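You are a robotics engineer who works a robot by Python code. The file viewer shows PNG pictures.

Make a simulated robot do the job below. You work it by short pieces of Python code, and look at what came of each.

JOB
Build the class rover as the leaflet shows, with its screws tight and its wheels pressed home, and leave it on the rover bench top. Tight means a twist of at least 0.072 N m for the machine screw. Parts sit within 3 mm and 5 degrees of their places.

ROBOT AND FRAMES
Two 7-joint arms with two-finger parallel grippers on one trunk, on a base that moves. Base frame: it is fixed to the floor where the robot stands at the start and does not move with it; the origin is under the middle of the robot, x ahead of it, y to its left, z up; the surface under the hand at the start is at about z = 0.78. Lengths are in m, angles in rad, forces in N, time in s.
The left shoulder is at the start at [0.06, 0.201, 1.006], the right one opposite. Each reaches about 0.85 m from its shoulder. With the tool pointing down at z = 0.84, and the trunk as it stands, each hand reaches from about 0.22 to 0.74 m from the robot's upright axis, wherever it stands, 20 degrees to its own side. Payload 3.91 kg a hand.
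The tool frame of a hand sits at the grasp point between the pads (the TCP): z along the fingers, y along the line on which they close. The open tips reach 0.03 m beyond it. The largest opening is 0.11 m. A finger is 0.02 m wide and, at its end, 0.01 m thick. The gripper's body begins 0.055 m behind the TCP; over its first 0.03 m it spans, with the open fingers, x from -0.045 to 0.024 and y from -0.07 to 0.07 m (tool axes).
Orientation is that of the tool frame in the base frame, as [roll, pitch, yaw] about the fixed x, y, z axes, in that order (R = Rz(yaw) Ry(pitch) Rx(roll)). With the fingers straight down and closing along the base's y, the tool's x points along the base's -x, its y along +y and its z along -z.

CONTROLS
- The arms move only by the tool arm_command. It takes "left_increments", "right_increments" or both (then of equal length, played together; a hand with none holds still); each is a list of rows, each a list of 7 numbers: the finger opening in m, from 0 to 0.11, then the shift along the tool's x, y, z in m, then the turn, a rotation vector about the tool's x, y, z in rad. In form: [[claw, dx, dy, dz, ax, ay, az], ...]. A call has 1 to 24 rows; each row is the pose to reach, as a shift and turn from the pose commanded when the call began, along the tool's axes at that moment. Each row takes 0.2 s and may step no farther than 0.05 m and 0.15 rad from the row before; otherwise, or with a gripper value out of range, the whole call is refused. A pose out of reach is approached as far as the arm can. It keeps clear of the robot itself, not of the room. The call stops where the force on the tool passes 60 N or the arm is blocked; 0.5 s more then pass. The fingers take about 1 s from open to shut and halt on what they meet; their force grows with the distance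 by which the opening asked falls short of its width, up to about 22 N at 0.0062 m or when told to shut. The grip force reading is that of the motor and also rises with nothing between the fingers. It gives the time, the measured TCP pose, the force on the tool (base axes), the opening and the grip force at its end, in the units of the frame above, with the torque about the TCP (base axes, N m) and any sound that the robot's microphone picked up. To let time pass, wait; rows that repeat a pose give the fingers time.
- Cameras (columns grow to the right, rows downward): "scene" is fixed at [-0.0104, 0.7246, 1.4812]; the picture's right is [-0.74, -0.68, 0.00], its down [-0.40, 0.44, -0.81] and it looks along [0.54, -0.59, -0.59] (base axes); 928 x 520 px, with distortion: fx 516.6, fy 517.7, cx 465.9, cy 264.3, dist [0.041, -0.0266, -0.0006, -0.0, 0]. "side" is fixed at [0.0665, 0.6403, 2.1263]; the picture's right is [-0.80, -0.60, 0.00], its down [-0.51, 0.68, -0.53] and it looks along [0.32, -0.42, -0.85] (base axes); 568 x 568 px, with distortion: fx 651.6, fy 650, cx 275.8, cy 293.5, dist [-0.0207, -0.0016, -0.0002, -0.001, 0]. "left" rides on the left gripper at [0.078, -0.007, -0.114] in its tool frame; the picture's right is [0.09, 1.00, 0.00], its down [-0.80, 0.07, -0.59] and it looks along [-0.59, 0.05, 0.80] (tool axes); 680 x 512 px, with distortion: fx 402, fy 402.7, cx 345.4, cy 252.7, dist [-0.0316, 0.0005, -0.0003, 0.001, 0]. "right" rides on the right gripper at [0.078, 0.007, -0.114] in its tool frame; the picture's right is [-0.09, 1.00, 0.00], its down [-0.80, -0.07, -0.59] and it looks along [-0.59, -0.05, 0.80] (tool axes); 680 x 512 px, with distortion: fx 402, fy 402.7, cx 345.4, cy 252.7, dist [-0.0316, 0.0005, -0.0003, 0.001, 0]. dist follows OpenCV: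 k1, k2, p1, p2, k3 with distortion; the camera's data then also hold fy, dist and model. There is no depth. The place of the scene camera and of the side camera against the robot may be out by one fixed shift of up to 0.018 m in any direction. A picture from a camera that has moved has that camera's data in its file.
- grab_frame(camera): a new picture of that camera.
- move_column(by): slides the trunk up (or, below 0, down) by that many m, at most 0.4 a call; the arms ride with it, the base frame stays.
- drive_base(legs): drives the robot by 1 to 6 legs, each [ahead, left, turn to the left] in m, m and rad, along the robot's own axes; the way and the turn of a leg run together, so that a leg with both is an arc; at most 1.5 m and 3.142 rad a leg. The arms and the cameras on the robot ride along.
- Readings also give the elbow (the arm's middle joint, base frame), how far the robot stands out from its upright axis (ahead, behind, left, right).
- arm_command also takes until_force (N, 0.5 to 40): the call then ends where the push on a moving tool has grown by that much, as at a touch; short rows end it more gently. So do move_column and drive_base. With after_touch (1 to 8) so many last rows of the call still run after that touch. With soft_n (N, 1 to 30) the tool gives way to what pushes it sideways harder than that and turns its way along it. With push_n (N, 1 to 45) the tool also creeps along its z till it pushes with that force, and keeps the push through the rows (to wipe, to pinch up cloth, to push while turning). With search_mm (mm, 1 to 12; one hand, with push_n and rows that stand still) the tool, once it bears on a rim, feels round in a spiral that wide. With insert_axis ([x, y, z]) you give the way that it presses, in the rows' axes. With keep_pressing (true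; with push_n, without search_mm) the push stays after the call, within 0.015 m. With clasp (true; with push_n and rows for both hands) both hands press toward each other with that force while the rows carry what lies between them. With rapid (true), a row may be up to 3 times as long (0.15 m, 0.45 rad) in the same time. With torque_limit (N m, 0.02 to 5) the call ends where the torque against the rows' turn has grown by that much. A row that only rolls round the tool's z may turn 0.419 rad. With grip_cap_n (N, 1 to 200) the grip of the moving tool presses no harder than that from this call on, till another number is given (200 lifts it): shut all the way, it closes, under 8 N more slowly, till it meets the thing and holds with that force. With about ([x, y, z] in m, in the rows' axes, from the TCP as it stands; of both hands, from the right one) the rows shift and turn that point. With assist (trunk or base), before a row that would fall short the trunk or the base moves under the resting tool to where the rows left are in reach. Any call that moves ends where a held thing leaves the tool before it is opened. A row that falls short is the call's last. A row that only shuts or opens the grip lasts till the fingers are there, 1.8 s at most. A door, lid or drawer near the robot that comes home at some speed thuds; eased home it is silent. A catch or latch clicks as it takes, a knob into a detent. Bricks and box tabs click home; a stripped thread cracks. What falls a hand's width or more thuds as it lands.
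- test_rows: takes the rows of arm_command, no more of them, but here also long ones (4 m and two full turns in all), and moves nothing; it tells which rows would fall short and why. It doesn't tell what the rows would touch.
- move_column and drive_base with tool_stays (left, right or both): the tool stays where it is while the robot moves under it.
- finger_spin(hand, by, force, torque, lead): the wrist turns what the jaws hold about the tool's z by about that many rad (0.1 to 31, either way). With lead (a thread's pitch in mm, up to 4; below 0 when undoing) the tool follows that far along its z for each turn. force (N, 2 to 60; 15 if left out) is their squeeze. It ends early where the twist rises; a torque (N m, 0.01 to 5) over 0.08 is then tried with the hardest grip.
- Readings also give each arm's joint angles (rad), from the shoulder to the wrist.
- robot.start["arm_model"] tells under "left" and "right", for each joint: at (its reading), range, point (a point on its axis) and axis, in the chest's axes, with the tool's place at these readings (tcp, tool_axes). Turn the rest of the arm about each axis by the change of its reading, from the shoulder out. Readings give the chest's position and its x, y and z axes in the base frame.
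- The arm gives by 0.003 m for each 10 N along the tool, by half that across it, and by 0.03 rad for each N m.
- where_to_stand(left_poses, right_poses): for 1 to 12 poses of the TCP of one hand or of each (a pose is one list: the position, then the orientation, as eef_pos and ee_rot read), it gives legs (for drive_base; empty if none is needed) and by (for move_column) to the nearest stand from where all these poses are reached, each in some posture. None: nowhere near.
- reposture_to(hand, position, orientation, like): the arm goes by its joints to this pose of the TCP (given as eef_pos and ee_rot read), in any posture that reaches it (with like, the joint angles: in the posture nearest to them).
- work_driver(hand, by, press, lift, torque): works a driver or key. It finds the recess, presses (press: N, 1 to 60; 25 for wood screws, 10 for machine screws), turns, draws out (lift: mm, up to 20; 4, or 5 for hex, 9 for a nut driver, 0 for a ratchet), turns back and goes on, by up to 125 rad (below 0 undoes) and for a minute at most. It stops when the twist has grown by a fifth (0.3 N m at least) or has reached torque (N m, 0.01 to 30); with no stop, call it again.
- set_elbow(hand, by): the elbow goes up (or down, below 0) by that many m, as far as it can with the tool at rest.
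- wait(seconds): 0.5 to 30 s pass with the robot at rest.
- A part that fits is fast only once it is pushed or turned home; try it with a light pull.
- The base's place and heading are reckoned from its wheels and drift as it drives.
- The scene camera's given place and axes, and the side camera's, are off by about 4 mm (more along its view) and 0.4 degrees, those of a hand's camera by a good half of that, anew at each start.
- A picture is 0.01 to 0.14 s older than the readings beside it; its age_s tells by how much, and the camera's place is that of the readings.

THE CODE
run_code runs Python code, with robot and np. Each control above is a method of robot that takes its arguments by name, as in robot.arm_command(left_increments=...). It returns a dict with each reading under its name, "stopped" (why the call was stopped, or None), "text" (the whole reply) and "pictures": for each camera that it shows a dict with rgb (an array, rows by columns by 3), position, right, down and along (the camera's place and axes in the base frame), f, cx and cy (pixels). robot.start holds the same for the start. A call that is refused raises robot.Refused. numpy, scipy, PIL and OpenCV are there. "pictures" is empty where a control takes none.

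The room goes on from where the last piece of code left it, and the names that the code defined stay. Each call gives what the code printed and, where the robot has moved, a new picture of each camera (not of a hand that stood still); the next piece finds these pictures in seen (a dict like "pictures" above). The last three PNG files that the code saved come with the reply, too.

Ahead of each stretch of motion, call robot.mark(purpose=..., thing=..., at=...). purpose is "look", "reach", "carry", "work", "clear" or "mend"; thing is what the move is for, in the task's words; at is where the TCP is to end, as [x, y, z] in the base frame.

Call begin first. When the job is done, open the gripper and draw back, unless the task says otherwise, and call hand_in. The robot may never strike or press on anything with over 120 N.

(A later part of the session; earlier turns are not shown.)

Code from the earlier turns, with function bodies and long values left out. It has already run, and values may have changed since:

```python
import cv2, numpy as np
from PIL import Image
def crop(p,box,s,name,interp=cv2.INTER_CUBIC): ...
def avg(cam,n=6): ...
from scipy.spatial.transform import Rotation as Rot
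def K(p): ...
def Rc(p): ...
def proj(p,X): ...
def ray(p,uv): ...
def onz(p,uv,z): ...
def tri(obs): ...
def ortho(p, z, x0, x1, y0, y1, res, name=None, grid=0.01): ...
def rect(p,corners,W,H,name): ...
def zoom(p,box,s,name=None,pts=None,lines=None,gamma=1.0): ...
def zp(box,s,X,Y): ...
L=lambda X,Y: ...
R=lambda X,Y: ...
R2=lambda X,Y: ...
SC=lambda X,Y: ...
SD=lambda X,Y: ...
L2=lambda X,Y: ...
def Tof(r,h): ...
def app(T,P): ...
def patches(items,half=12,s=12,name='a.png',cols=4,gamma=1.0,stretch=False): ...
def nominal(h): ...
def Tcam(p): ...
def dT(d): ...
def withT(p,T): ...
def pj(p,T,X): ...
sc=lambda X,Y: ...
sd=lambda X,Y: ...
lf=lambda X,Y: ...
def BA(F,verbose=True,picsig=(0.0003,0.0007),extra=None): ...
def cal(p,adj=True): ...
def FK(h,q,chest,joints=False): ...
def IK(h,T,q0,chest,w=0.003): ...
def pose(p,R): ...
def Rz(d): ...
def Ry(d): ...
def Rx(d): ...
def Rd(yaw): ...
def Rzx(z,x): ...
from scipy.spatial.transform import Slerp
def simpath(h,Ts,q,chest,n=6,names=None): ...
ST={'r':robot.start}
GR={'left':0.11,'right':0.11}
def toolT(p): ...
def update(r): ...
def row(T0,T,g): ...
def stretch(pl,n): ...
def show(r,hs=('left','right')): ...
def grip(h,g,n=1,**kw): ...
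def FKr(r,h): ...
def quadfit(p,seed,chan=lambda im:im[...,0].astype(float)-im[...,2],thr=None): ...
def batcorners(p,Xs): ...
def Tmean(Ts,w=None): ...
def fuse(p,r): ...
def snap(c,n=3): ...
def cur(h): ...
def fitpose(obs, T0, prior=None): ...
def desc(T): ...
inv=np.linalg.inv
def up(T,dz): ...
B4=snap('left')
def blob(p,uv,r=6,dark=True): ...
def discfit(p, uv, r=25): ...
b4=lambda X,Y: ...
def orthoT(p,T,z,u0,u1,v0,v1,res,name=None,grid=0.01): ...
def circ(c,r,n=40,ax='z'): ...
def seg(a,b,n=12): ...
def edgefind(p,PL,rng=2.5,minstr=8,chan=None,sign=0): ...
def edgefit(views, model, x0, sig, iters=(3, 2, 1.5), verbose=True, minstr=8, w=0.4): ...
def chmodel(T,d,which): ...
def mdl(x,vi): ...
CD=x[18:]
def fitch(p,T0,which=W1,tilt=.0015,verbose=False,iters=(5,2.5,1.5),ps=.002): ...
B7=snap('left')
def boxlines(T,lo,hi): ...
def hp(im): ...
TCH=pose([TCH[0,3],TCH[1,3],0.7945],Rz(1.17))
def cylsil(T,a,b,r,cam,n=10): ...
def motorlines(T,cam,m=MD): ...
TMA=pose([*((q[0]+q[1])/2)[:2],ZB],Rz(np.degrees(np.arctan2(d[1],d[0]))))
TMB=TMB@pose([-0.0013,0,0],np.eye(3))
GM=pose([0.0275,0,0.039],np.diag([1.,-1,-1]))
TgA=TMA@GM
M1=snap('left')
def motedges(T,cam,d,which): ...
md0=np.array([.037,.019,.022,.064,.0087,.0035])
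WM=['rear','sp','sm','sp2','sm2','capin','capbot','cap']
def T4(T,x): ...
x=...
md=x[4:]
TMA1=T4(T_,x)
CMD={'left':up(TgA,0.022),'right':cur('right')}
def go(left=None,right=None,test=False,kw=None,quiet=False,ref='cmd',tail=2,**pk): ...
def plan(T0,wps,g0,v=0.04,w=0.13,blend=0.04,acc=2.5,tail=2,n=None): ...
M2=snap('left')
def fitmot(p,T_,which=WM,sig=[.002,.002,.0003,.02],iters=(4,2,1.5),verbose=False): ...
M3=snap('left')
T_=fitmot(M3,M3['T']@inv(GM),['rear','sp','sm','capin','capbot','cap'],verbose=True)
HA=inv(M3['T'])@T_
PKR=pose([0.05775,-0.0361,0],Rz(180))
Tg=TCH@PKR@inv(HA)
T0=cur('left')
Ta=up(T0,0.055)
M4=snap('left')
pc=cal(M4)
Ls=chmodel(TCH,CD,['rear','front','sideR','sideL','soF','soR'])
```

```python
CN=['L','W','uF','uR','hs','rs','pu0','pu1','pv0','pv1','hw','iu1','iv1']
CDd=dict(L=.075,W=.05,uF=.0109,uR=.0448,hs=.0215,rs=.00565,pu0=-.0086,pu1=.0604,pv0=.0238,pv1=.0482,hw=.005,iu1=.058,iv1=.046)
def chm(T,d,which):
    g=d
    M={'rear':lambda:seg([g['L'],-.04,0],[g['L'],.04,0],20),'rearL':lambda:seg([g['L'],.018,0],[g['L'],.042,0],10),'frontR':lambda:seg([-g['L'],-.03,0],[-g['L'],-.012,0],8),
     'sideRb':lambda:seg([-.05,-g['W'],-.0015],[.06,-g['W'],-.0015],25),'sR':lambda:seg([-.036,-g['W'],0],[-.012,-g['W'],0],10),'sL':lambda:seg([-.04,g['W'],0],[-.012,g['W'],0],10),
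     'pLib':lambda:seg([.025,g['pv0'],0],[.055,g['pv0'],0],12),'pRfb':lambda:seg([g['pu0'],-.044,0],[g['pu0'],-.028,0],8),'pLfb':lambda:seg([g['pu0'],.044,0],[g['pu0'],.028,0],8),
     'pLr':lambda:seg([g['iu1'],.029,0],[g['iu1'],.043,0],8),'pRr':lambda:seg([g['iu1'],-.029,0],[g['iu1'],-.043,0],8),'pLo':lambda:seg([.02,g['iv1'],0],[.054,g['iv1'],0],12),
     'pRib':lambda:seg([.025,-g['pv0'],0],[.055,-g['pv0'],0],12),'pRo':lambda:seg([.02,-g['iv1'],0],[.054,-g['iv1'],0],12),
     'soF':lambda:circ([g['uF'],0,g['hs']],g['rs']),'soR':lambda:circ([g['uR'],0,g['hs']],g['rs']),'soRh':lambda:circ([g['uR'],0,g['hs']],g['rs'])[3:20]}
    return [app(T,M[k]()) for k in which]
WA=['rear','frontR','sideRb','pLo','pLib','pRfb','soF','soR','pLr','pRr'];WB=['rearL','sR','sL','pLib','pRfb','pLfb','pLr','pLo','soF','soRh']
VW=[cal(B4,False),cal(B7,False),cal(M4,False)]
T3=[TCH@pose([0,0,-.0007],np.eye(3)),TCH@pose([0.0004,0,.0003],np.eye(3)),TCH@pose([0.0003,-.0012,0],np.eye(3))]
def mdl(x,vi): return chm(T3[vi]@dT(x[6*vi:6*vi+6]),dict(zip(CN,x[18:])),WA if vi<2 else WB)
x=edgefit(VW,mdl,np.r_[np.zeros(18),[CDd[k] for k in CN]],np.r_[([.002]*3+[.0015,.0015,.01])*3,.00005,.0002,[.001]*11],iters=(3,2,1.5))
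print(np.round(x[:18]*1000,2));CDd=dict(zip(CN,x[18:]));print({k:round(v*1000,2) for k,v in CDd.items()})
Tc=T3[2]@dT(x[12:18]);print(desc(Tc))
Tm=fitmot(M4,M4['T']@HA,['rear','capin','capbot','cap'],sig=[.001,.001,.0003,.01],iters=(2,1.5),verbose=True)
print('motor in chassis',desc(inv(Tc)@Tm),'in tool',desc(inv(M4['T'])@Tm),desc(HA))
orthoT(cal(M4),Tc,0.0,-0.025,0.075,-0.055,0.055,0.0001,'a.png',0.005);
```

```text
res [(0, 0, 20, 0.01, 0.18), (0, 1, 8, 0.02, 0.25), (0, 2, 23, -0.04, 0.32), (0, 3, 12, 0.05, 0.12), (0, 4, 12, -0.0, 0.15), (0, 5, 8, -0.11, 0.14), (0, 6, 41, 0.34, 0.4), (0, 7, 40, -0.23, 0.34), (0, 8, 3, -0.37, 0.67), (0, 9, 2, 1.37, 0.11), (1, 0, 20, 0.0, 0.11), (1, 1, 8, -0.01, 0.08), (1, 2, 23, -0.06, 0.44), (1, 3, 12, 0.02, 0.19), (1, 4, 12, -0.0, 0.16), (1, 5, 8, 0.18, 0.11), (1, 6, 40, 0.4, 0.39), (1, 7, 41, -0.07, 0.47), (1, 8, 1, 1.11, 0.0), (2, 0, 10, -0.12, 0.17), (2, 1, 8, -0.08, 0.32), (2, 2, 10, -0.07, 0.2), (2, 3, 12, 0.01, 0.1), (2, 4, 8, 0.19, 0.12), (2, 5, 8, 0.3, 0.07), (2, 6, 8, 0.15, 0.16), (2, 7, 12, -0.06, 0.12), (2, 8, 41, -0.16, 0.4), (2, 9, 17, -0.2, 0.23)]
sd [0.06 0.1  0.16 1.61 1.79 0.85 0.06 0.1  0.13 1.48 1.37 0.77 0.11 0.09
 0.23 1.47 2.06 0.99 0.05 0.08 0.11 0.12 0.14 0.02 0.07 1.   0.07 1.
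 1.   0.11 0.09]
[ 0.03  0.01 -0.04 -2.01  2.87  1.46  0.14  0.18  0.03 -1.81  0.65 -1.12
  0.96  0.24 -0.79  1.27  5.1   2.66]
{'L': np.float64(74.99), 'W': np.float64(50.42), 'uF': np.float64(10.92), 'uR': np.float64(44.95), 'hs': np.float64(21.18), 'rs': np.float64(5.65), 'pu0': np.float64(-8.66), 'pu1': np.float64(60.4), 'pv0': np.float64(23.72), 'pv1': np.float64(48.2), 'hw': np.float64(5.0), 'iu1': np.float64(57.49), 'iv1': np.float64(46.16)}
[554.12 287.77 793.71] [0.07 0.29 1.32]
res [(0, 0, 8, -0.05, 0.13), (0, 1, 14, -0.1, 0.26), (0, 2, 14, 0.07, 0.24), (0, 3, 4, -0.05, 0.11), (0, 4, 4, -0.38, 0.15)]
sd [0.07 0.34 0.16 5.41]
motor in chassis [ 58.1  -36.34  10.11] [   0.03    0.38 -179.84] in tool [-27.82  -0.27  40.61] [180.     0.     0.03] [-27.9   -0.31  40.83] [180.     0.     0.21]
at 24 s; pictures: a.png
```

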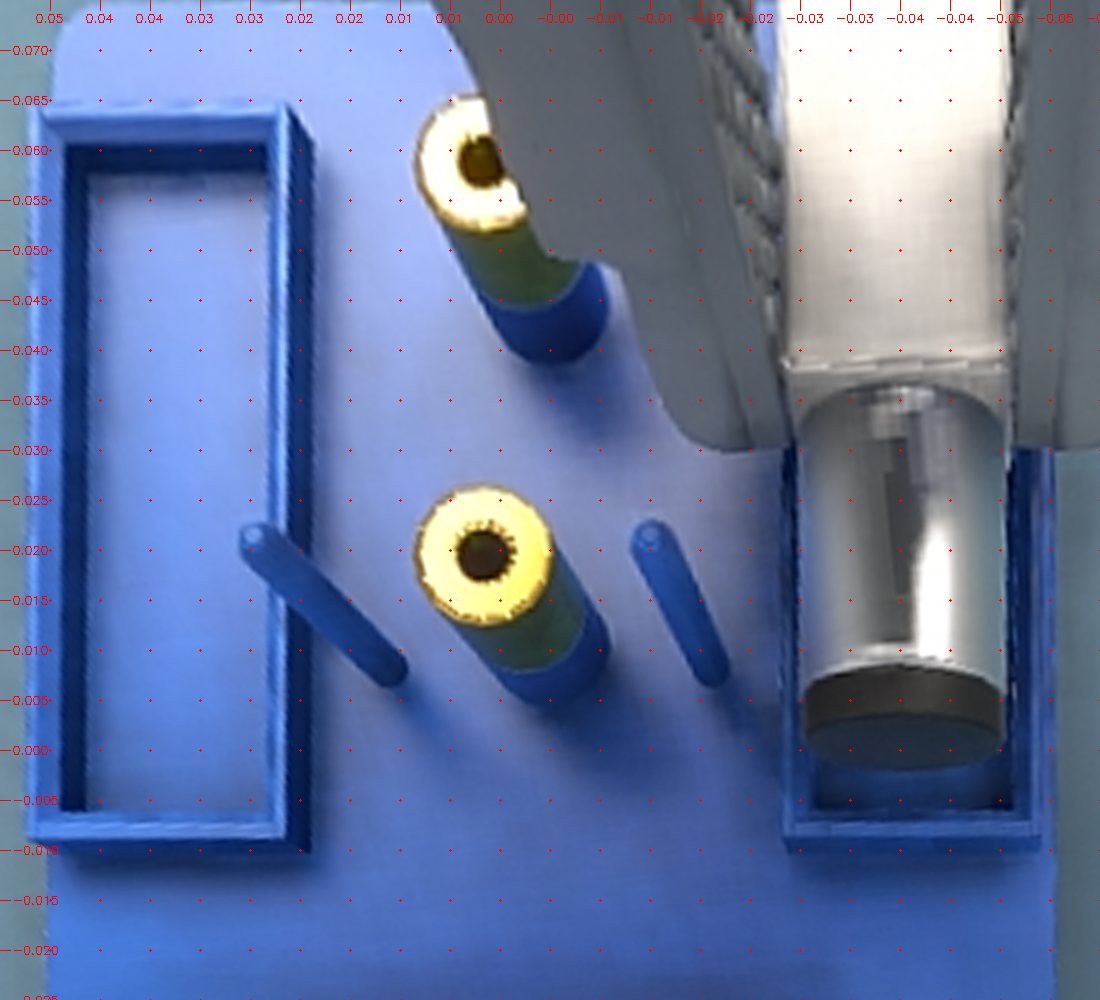

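```python
PKR=pose([0.0573,-0.03615,0],Rz(180));PKL=pose([0.0573,0.03615,0.022],Rz(180)@Rx(180))
T0=cur('left');T1=T0.copy();T1[:2,3]+=[-0.0007,0.0002]
rows=[row(T0,up(T1,-z),0) for z in [.002,.004,.006,.008,.0095,.011,.0125,.014,.0155,.017]]
r=update(robot.arm_command(left_increments=rows,until_force=15));show(r,['left'])
M5=snap('left')
def fitch(p,T0,which,tilt=.001,verbose=False,iters=(5,2.5,1.5),ps=.002):
    x=edgefit([cal(p,False)],lambda x,vi:chm(T0@dT(x),CDd,which),np.zeros(6),[ps]*3+[tilt,tilt,.01],iters=iters,verbose=verbose);return T0@dT(x)
Tc=fitch(M5,Tc,WB,verbose=True)
Tm=fitmot(M5,M5['T']@HA,['rear','capin','capbot','cap'],sig=[.001,.001,.001,.01],iters=(2,1.5))
print(desc(Tc),'motor in chassis',desc(inv(Tc)@Tm),'in tool',desc(inv(M5['T'])@Tm))
zoom(M5,(240,0,640,310),3,'a.png');
```

```text
t 26.8 stopped: stopped in row 10 (left hand): the force on the tool changed by as much as was asked; the commanded pose now lies on the row's line, as far along as the tool got
  left [0.5848, 0.2533, 0.8344] [-3.141, -0.002, -3.124] F [-0.4, -0.3, 2.9] M [-0.01, 0.1, 0.02] w 0.018 22.2 q [0.06, 0.88, -0.01, 1.26, -0.4, 1.02, 0.16]
   > left joints allow a turn about the tool's z of: [3.491, -3.491]
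   > stopped in row 10 (left hand): the force on the tool changed by as much as was asked; the commanded pose now lies on the row's line, as far along as the tool got
res [(0, 0, 10, -0.01, 0.2), (0, 1, 9, -0.16, 0.3), (0, 2, 10, 0.06, 0.09), (0, 3, 12, 0.0, 0.1), (0, 4, 8, 0.13, 0.41), (0, 5, 8, 0.29, 0.1), (0, 6, 8, 0.2, 0.19), (0, 7, 12, -0.21, 0.1), (0, 8, 40, -0.39, 0.38), (0, 9, 17, -0.38, 0.29)]
sd [0.06 0.05 0.12 1.49 0.9  0.79]
[553.95 288.88 793.58] [0.73 0.24 1.74] motor in chassis [ 56.76 -36.84   0.81] [  0.7    0.16 179.24] in tool [-27.72  -0.26  40.43] [180.     0.     0.09]
at 27 s; pictures: scene, left, side, a.png
```

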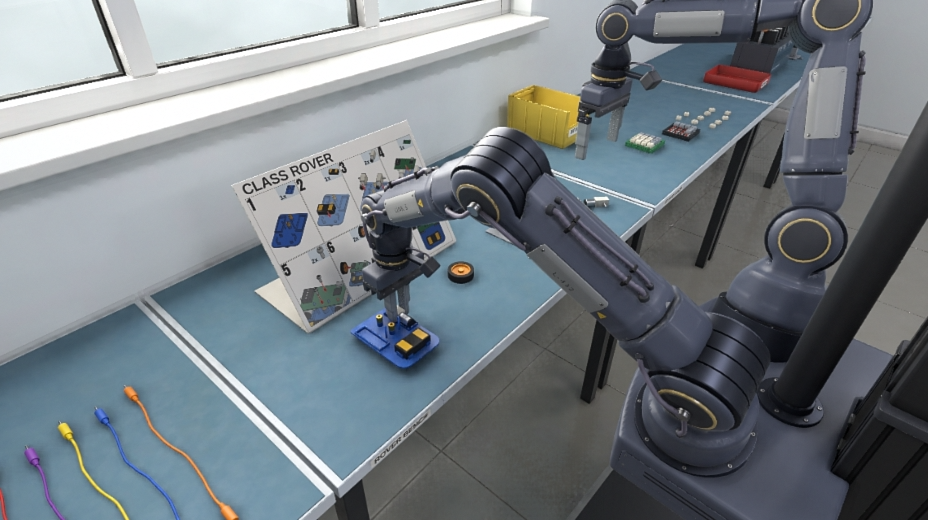

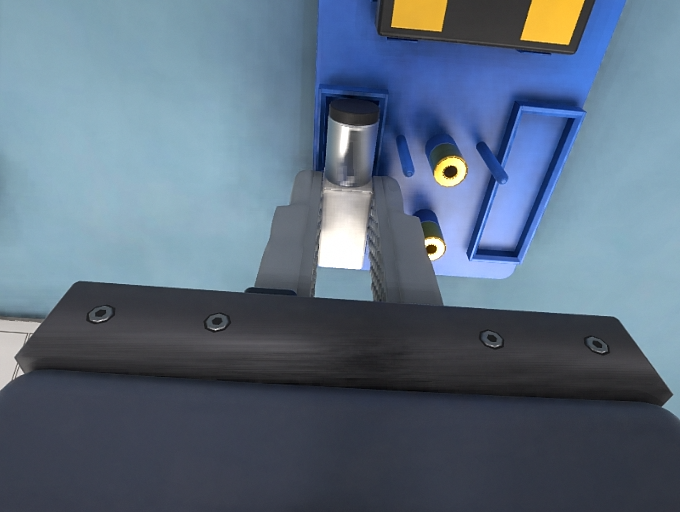

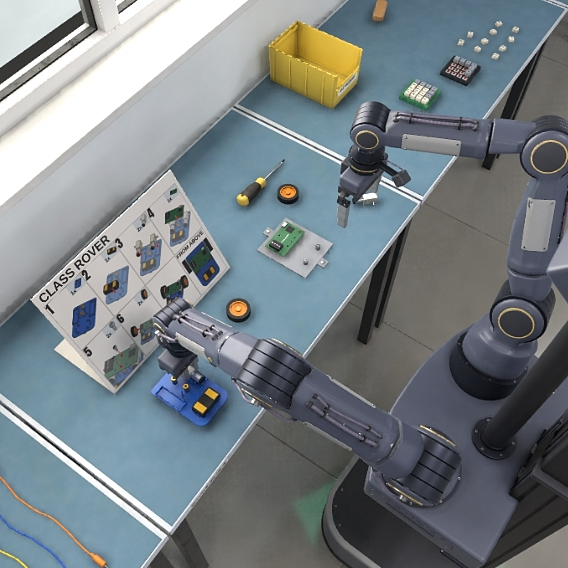

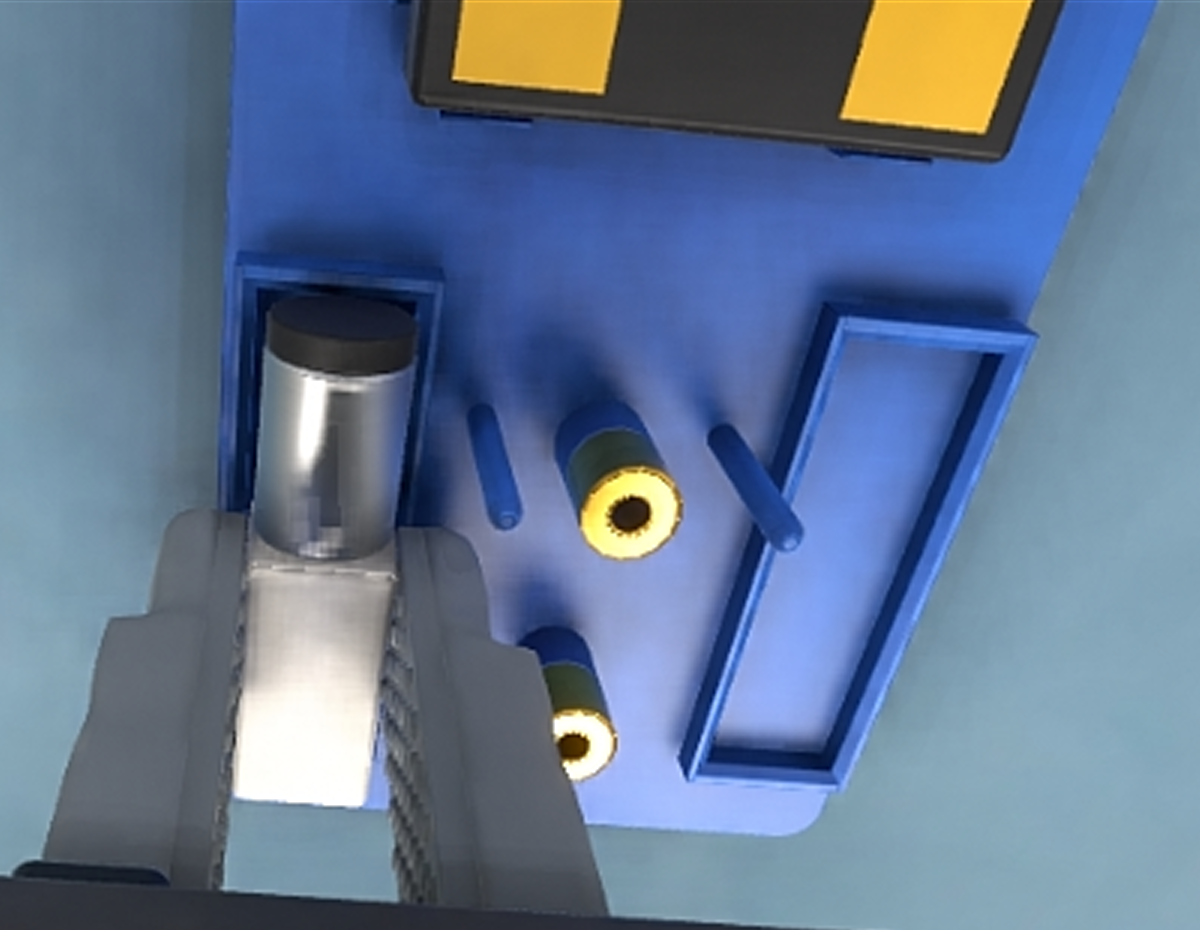

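```python
GR_can=pose([0.0535,0,0.034],np.diag([-1.,1,-1]))     # right tool in the motor frame (as it lies)
GL_flip=pose([0.0275,0,0.022-0.040],np.eye(3))        # left tool in the same frame, from the other side
TgB=TMB@GR_can;print(desc(TgB))
HR=pose([0.47,-0.07,1.0],Rzx([0,1,0],[0,0,-1]))
Mh=HR@inv(GR_can);HL=Mh@GL_flip;print(desc(HL),HL[:3,:3])
print('place',desc(TCH@PKL@GL_flip))
ch0=np.array(ST['r']['chest position'])
qL=np.array(ST['r']['left_joint angles']);qR=np.array(ST['r']['right_joint angles'])
def back(T,d): return T@pose([0,0,-d],np.eye(3))
simpath('left',[up(cur('left'),0.1),back(HL,0.08),HL,back(HL,0.06),up(TCH@PKL@GL_flip,0.07)],qL,ch0)
simpath('right',[up(TgB,0.03),up(TgB,0.1),HR,back(HR,0.06)],qR,ch0)
go(left=[(up(cur('left'),0.1),0.026),(back(HL,0.08),0.04)],right=[(up(TgB,0.03),0.04),(up(TgB,0.1),0.04),(HR,0.04)],test=True);
```

```text
[ 565.55 -400.78  811.  ] [-180.     0.  -132.2]
solution.py:74: UserWarning: Gimbal lock detected. Setting third angle to zero since it is not possible to uniquely determine all angles.
[470. -18. 974.] [ 90. -90.   0.] [[ 0. -1.  0.]
 [ 0.  0. -1.]
 [ 1.  0.  0.]]
place [581.9  325.46 834.5 ] [-180.      0.   -178.83]
l 0 err 0.0000 [ 0.01  0.75  0.01  1.17 -0.38  1.25  0.14] elb [0.29 0.29 1.24] wr [0.58 0.25 1.14]
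l 1 err 0.0000 [0.39 0.78 0.3  1.76 1.08 1.24 0.7 ] elb [0.28 0.37 1.2 ] wr [0.47 0.27 0.97]
l 2 err 0.0000 [0.26 0.85 0.36 1.78 1.2  1.06 0.64] elb [0.31 0.34 1.19] wr [0.47 0.19 0.97]
l 3 err 0.0000 [0.36 0.8  0.31 1.77 1.11 1.19 0.69] elb [0.29 0.36 1.2 ] wr [0.47 0.25 0.97]
l 4 err 0.0000 [ 0.13  0.76 -0.05  1.15 -0.33  1.19 -0.02] elb [0.29 0.31 1.23] wr [0.58 0.33 1.11]
r 0 err 0.0000 [ 0.46  0.83  0.24  1.16 -0.57  1.12 -0.9 ] elb [ 0.29 -0.38  1.18] wr [ 0.57 -0.4   1.05]
r 1 err 0.0000 [ 0.42  0.74  0.26  1.1  -0.54  1.27 -0.92] elb [ 0.27 -0.38  1.21] wr [ 0.57 -0.4   1.12]
r 2 err 0.0000 [ 0.91  1.09  1.15  1.76  0.36  0.86 -1.88] elb [ 0.24 -0.48  1.07] wr [ 0.47 -0.28  1.  ]
r 3 err 0.0000 [ 1.02  1.05  1.15  1.7   0.34  1.03 -1.86] elb [ 0.21 -0.49  1.08] wr [ 0.47 -0.33  1.  ]
28 every row is in reach
at 27 s; pictures: scene, side
```

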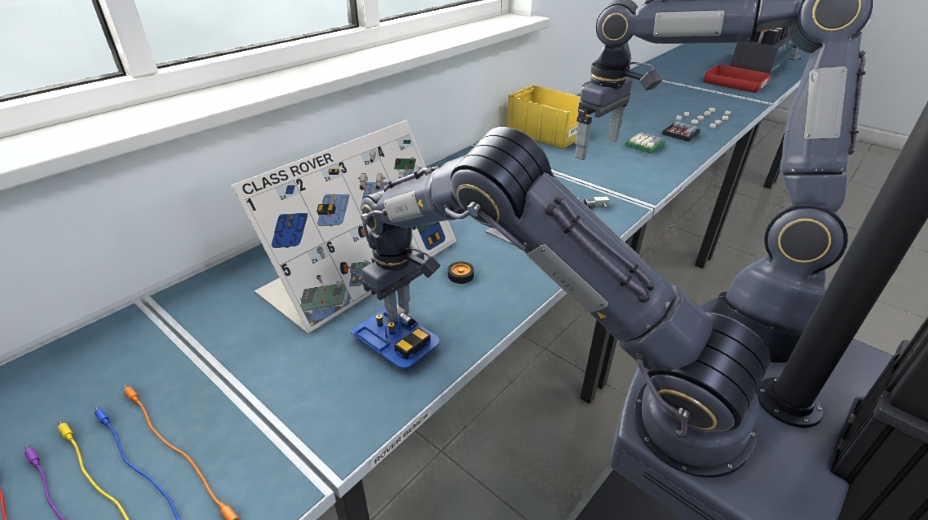

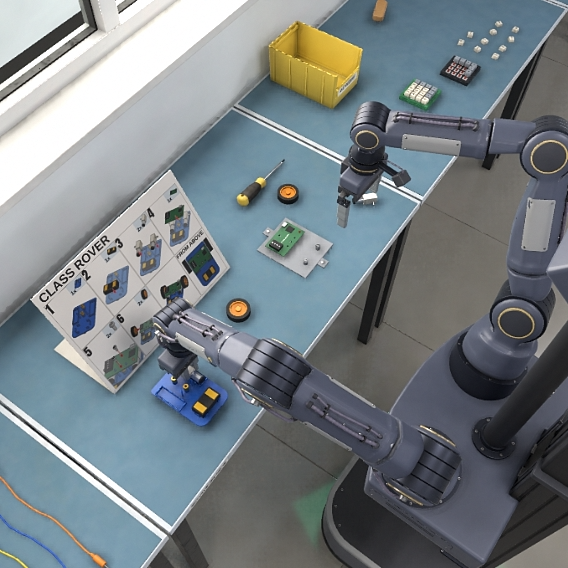

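```python
import warnings;warnings.filterwarnings('ignore')
T0=cur('left')
robot.mark(purpose='clear',thing='first motor',at=up(T0,0.06)[:3,3].tolist())
r=grip('left',0.027)
robot.mark(purpose='reach',thing='second motor',at=TgB[:3,3].tolist())
T0=cur('left')
r=go(left=[(up(T0,0.06),0.027)],right=[(up(TgB,0.09),0.04),(up(TgB,0.028),0.036)])
M6=snap('left');N1=snap('right');pc=cal(N1)
zoom(pc,(220,60,480,320),4,'a.png',lines=motorlines(TMB,pc['position']))
TCH=fitch(M6,Tc@pose([0,0,0.0005],Rx(-0.7)),['rear','sR','sL','pLib','pRfb','pLfb','pLr','pLo','soF'],verbose=True);print(desc(TCH))
zoom(cal(M6),(240,0,580,260),4,'b.png',lines=motorlines(TCH@PKR,cal(M6)['position']));
```

```text
t 27.7 stopped: None
  left [0.5831, 0.2539, 0.8335] [-3.141, -0.004, -3.124] F [0.5, 0.0, -0.4] M [0.03, -0.01, -0.01] w 0.0269 0.0 q [0.06, 0.88, -0.01, 1.26, -0.4, 1.02, 0.16]
   > left joints allow a turn about the tool's z of: [3.491, -3.491]
t 31.1 stopped: None
  left [0.5822, 0.2525, 0.8933] [-3.141, -0.004, -3.124] F [-0.4, -0.2, 0.3] M [0.03, 0.02, 0.02] w 0.0269 0.0 q [0.03, 0.78, -0.0, 1.23, -0.38, 1.15, 0.15]
  right [0.5662, -0.4009, 0.8414] [-3.14, -0.001, -2.305] F [0.0, 0.2, -0.6] M [-0.02, 0.03, 0.0] w 0.0358 0.0 q [0.43, 0.82, 0.19, 1.17, -0.54, 1.1, -0.92]
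   > left joints allow a turn about the tool's z of: [3.491, -3.491]
   > right joints allow a turn about the tool's z of: [4.712, -2.269]
  err mm [-1.28 -0.45 -0.09] deg [-0.03 -0.01  0.01] fk [-2.53  1.32  2.52]
  err mm [ 0.3  -0.25  1.76] deg [-0.11 -0.03  0.11] fk [-2.28  0.56  2.49]
res [(0, 0, 16, -0.13, 0.42), (0, 1, 8, 0.14, 0.31), (0, 2, 9, 0.36, 0.47), (0, 3, 12, -0.44, 0.56), (0, 4, 8, 0.35, 0.21), (0, 5, 8, -0.04, 0.27), (0, 6, 8, 0.52, 0.12), (0, 7, 12, -0.29, 0.6), (0, 8, 40, 0.01, 0.4)]
sd [0.08 0.06 0.22 2.28 1.81 1.14]
[553.26 289.17 791.42] [ 1.9  -0.09  3.29]
at 31 s; pictures: scene, right, left, side, a.png, b.png
```

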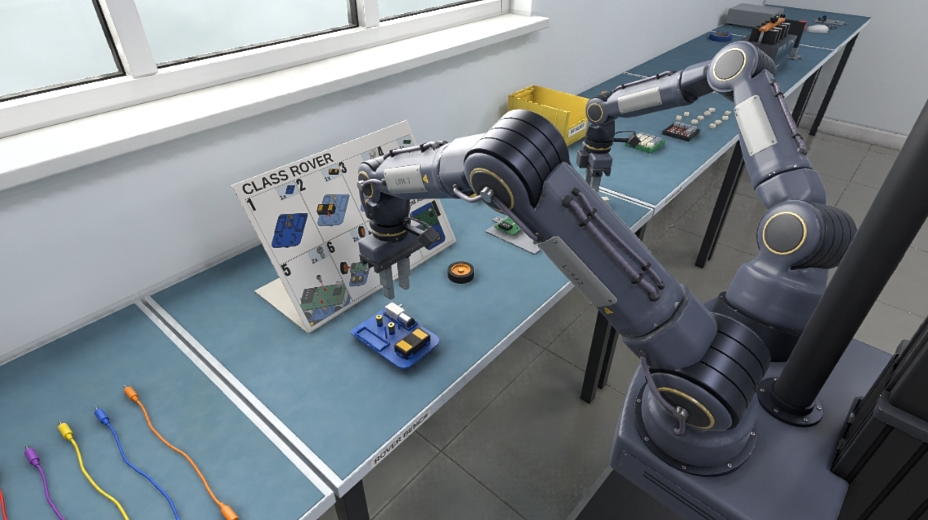

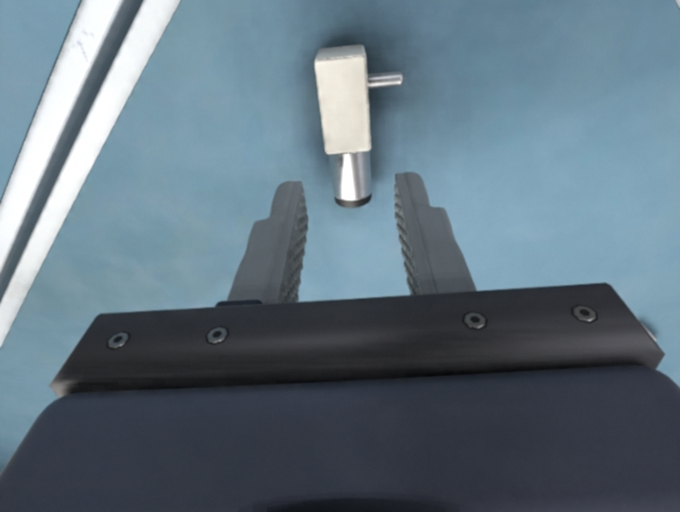

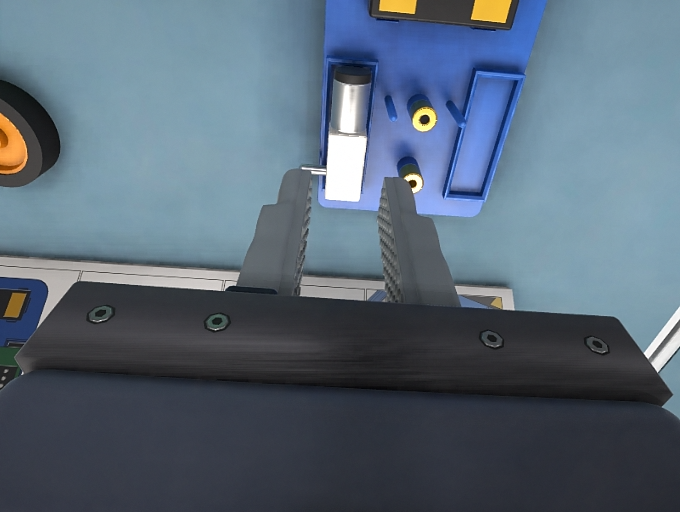

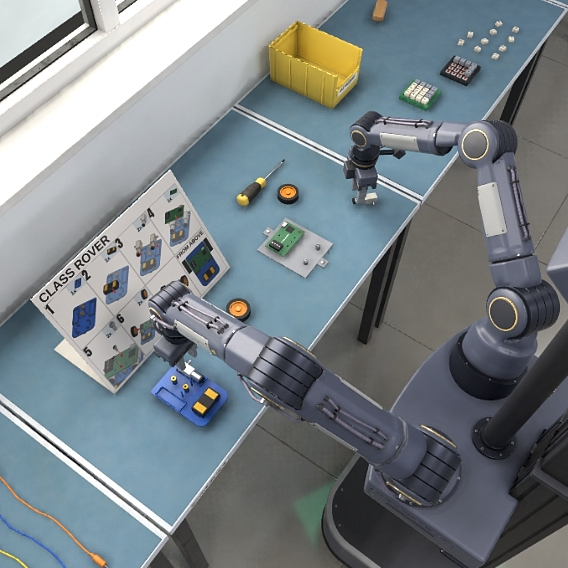

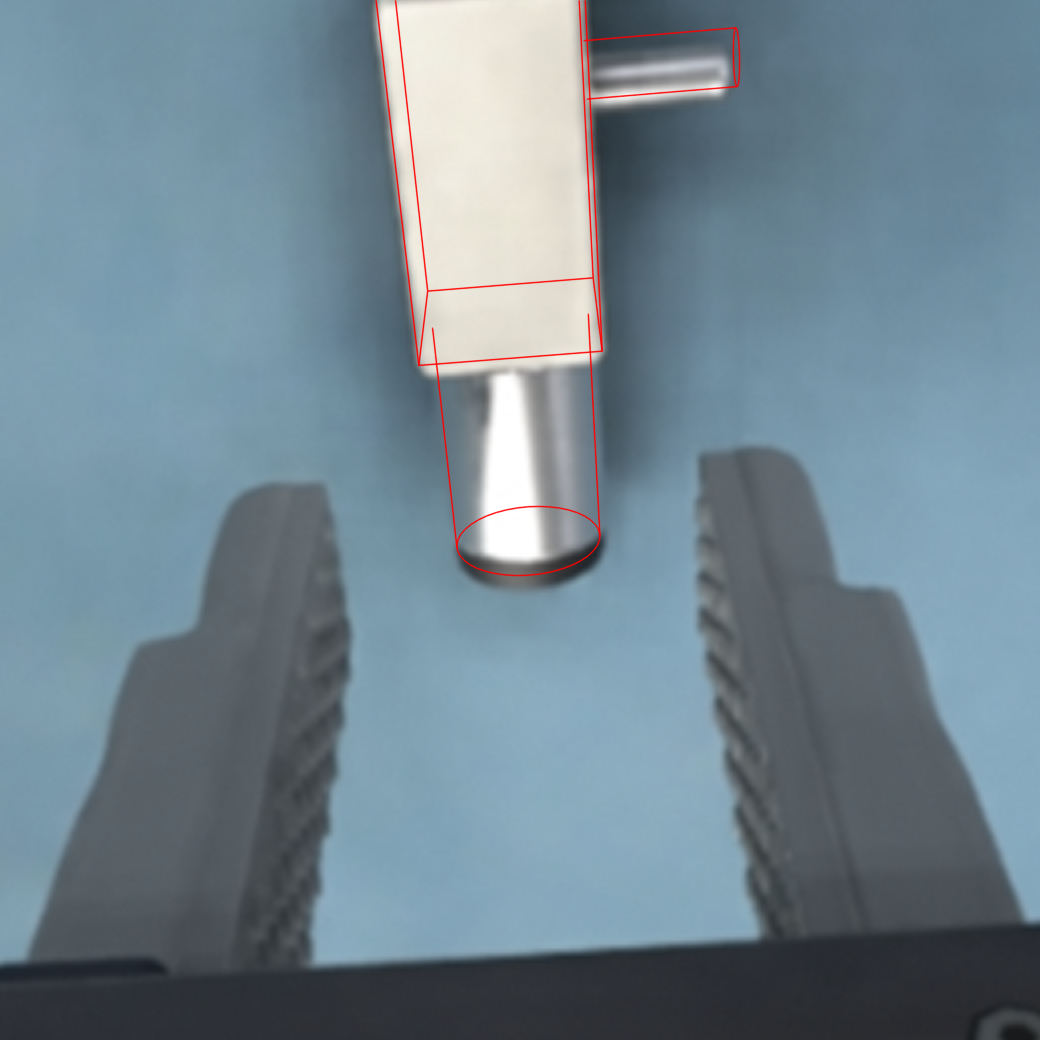

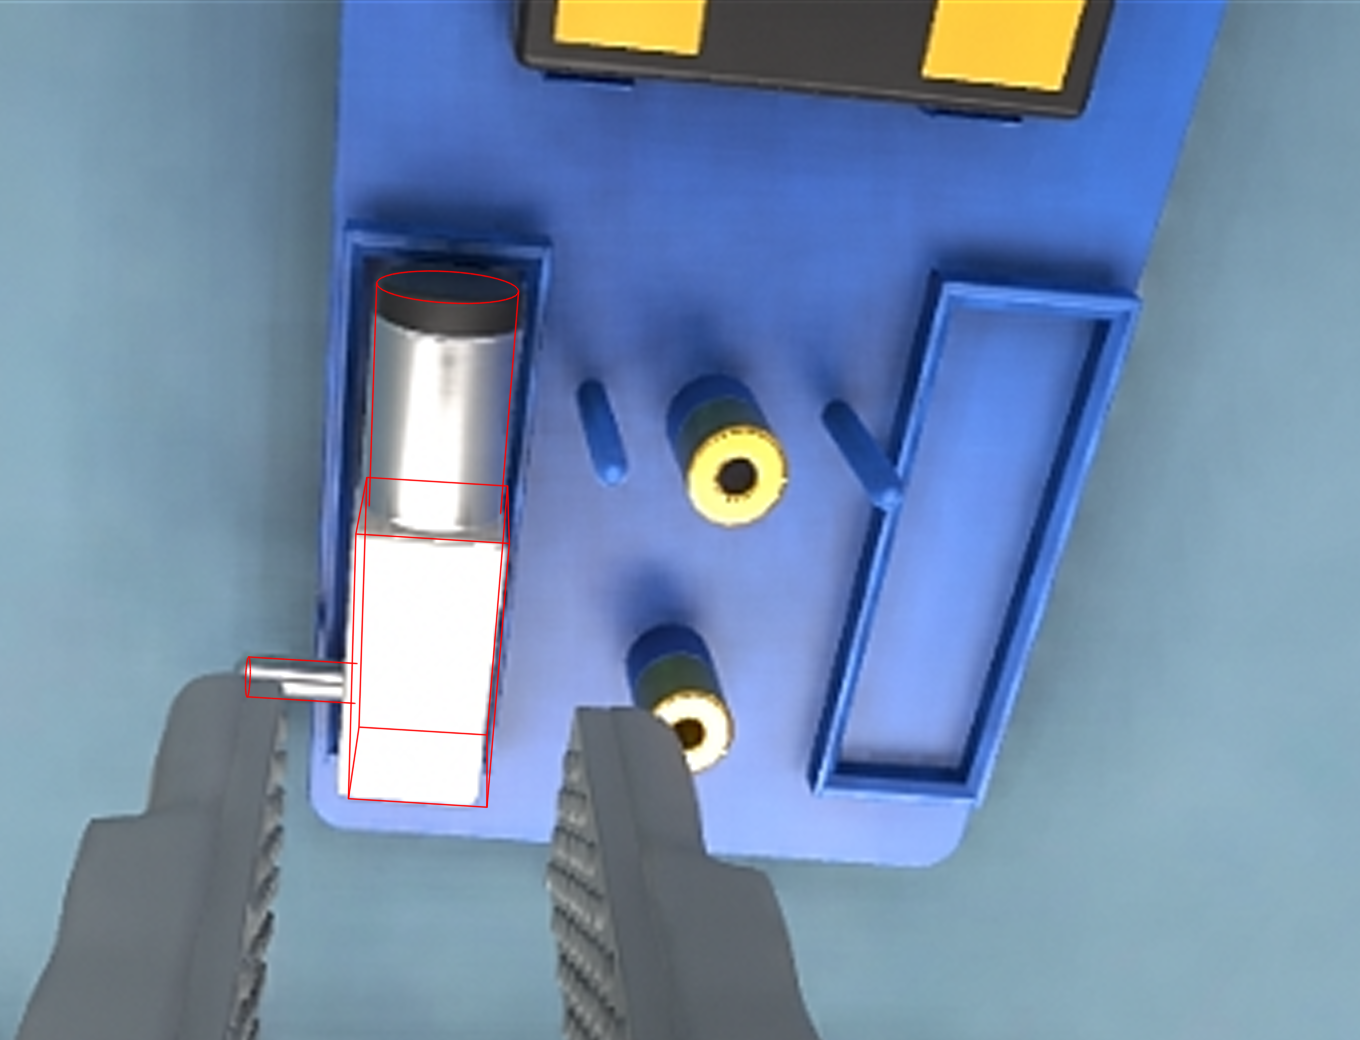

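```python
TCH0=pose([0.5540,0.2885,0.7942],Rz(1.5))
TCH=fitch(M6,TCH0,['rear','sR','sL','pLib','pRfb','pLfb','pLr','pLo','soF'],tilt=0.0003,iters=(3,1.5,1.2),verbose=True);print(desc(TCH))
TMB1=fitmot(N1,TMB@pose([0.0012,0.0002,0],np.eye(3)),['front','sp2','sm2','sp','sm'],verbose=True);print(desc(TMB1),desc(TMB))
pc=cal(N1)
zoom(pc,(280,30,430,230),5,'a.png',lines=motorlines(TMB1,pc['position']))
r=go(right=[(TMB1@GR_can,0.036)],v=0.015,tail=1)
N2=snap('right');T_=fitmot(N2,TMB1,['front','sp2','sm2','sp','sm']);print(desc(inv(T_)@N2['T']))
r=grip('right',0.0)
N3=snap('right');T_=fitmot(N3,N3['T']@inv(GR_can),['front','sp2','sm2','sp','sm'],verbose=True);print(desc(T_),desc(inv(T_)@N3['T']))
HB=inv(N3['T'])@T_
pc=cal(N3);zoom(pc,(260,30,460,280),4,'b.png',lines=motorlines(T_,pc['position']));
```

```text
res [(0, 0, 2, 0.08, 0.7), (0, 1, 8, 0.17, 0.31), (0, 2, 10, -0.01, 0.17), (0, 3, 12, 0.11, 0.09), (0, 4, 8, 0.15, 0.13), (0, 5, 8, -0.14, 0.14), (0, 6, 1, -1.21, 0.0), (0, 7, 12, -0.07, 0.12), (0, 8, 16, 0.02, 0.71)]
sd [0.07 0.07 0.21 0.3  0.3  0.93]
[554.01 288.76 791.9 ] [-0.   -0.    1.78]
res [(0, 0, 8, 0.06, 0.42), (0, 1, 8, -0.19, 0.17), (0, 2, 8, 0.16, 0.13), (0, 3, 5, -0.12, 0.13), (0, 4, 5, 0.16, 0.12)]
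sd [0.25 0.06 0.57 3.08]
[ 530.13 -439.92  778.35] [ 0.    0.   48.14] [ 529.62 -440.41  777.  ] [ 0.   0.  47.8]
t 32.3 stopped: None
  right [0.565, -0.3997, 0.8114] [-3.14, -0.001, -2.305] F [0.5, -1.1, 0.3] M [0.0, 0.0, 0.01] w 0.0358 0.0 q [0.44, 0.86, 0.18, 1.18, -0.55, 1.04, -0.91]
   > right joints allow a turn about the tool's z of: [4.712, -2.269]
  err mm [-1.09  0.02 -0.56] deg [-0.14 -0.03 -0.26] fk [-2.54  1.26  1.67]
[53.36  0.26 33.22] [-179.88   -0.08  179.8 ]
t 33.1 stopped: None
  right [0.5646, -0.3997, 0.8114] [-3.141, -0.001, -2.305] F [-0.1, 0.2, 0.2] M [-0.01, -0.02, -0.02] w 0.017 21.8 q [0.44, 0.86, 0.18, 1.18, -0.55, 1.05, -0.91]
   > right joints allow a turn about the tool's z of: [4.712, -2.269]
res [(0, 0, 8, -0.08, 0.39), (0, 1, 8, -0.2, 0.23), (0, 2, 8, 0.18, 0.13), (0, 3, 5, 0.03, 0.21), (0, 4, 5, -0.01, 0.15)]
sd [0.21 0.06 0.39 2.68]
[ 528.9  -439.45  778.56] [-0.06  0.09 48.06] [52.97 -0.07 33.29] [180.     0.   179.83]
at 33 s; pictures: scene, right, side, a.png, b.png
```

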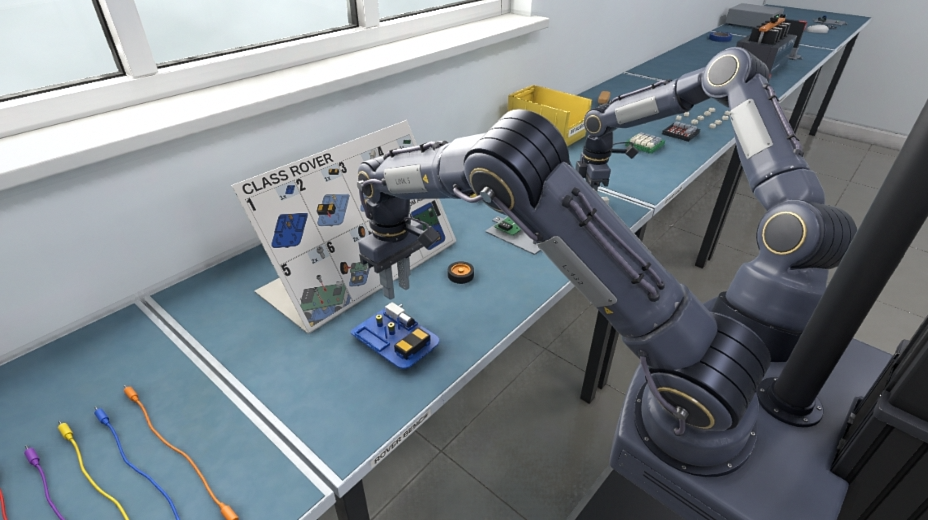

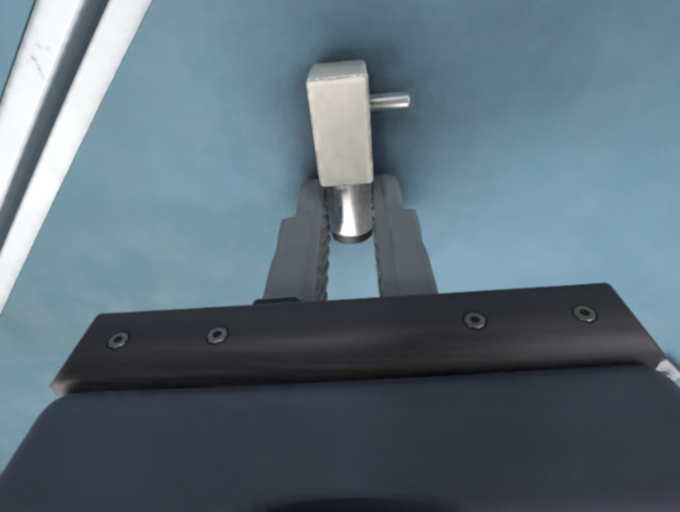

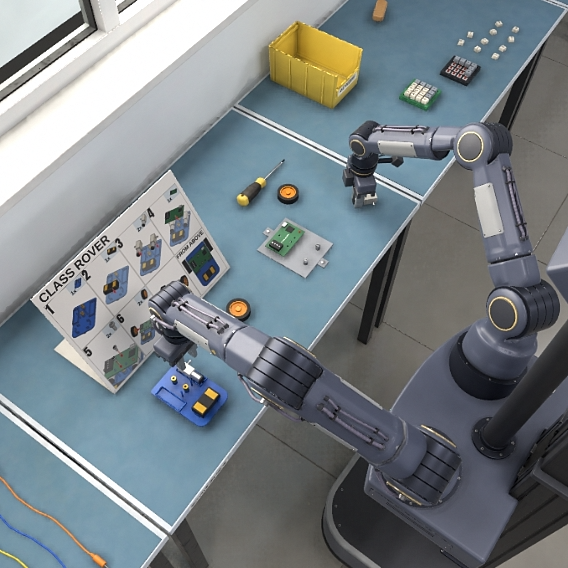

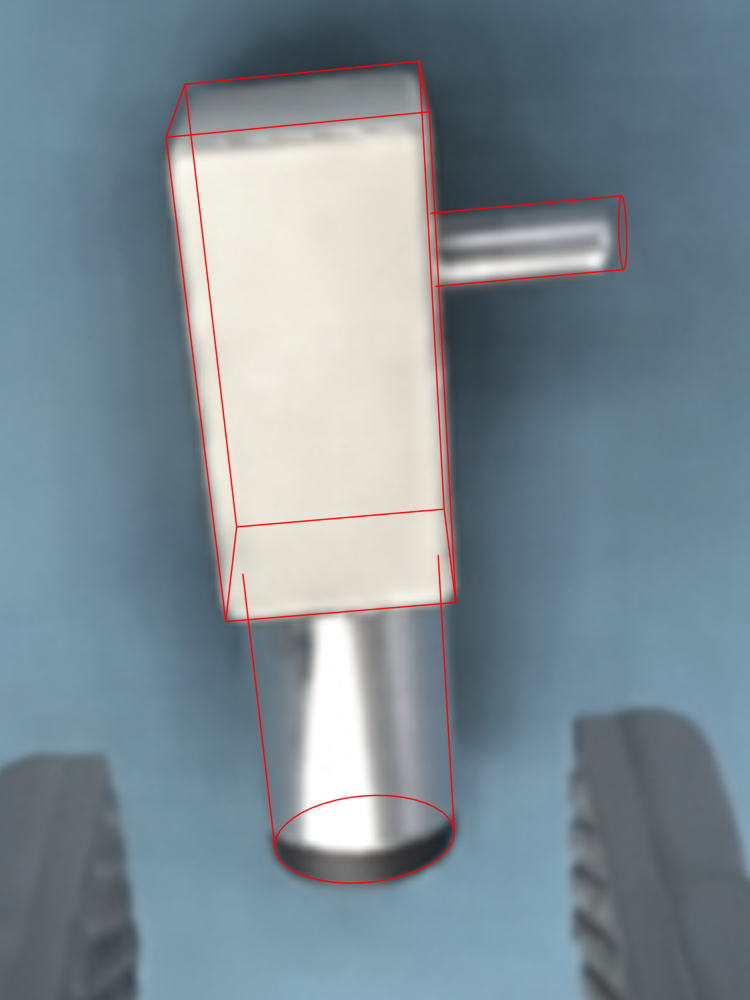

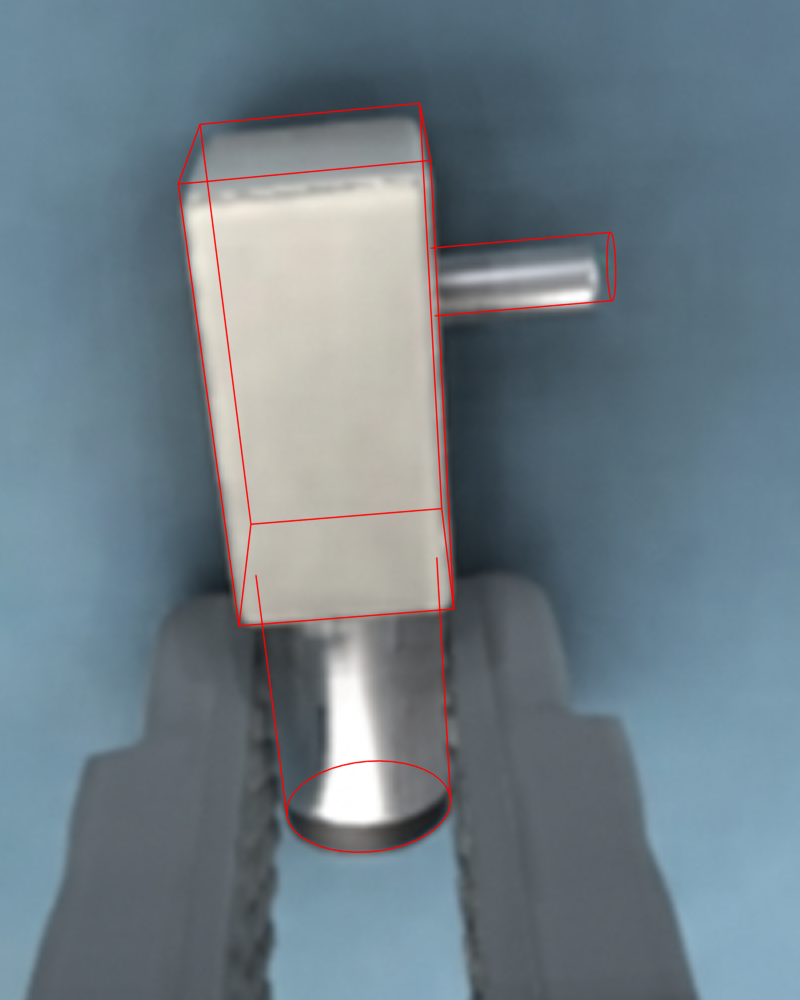

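```python
HB=inv(pose([0.0535,0,0.0344],np.diag([-1.,1,-1])))
Mh=HR@HB;HL=Mh@GL_flip
T0=cur('right');TL=cur('left')
robot.mark(purpose='carry',thing='second motor',at=HR[:3,3].tolist())
r=go(left=[(back(HL,0.10),0.042),(back(HL,0.045),0.042)],right=[(up(T0,0.07),0),(HR,0)],blend=0.04)
H1=snap('left');H1r=snap('right')
Mh=H1r['T']@HB
a=zoom(cal(H1),(230,40,470,300),3,lines=motorlines(Mh,cal(H1)['position']));b=zoom(cal(H1r),(230,20,470,280),3,lines=motorlines(Mh,cal(H1r)['position']))
Image.fromarray(np.hstack([a,b])).save('a.png')
```

```text
t 37.9 stopped: None
  left [0.4703, 0.0291, 0.9741] [-1.609, -1.569, -3.101] F [-0.6, -0.5, 1.1] M [-0.01, 0.0, 0.05] w 0.0419 0.1 q [0.36, 0.81, 0.35, 1.78, 1.12, 1.14, 0.67]
  right [0.4689, -0.0695, 1.0012] [1.701, 1.568, -3.008] F [0.3, 0.0, -0.8] M [-0.04, 0.03, 0.06] w 0.017 22.0 q [0.9, 1.06, 1.13, 1.76, 0.41, 0.88, -1.91]
   > left joints allow a turn about the tool's z of: [5.236, -2.443]
   > right joints allow a turn about the tool's z of: [5.411, -2.094]
  err mm [ 0.19  0.45 -0.05] deg [-0.03 -0.09  0.16] fk [-1.4   1.68  0.79]
  err mm [-1.24 -0.34  1.39] deg [-0.01  0.16  0.18] fk [-3.51  0.38  3.35]
at 38 s; pictures: scene, right, left, side, a.png
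```

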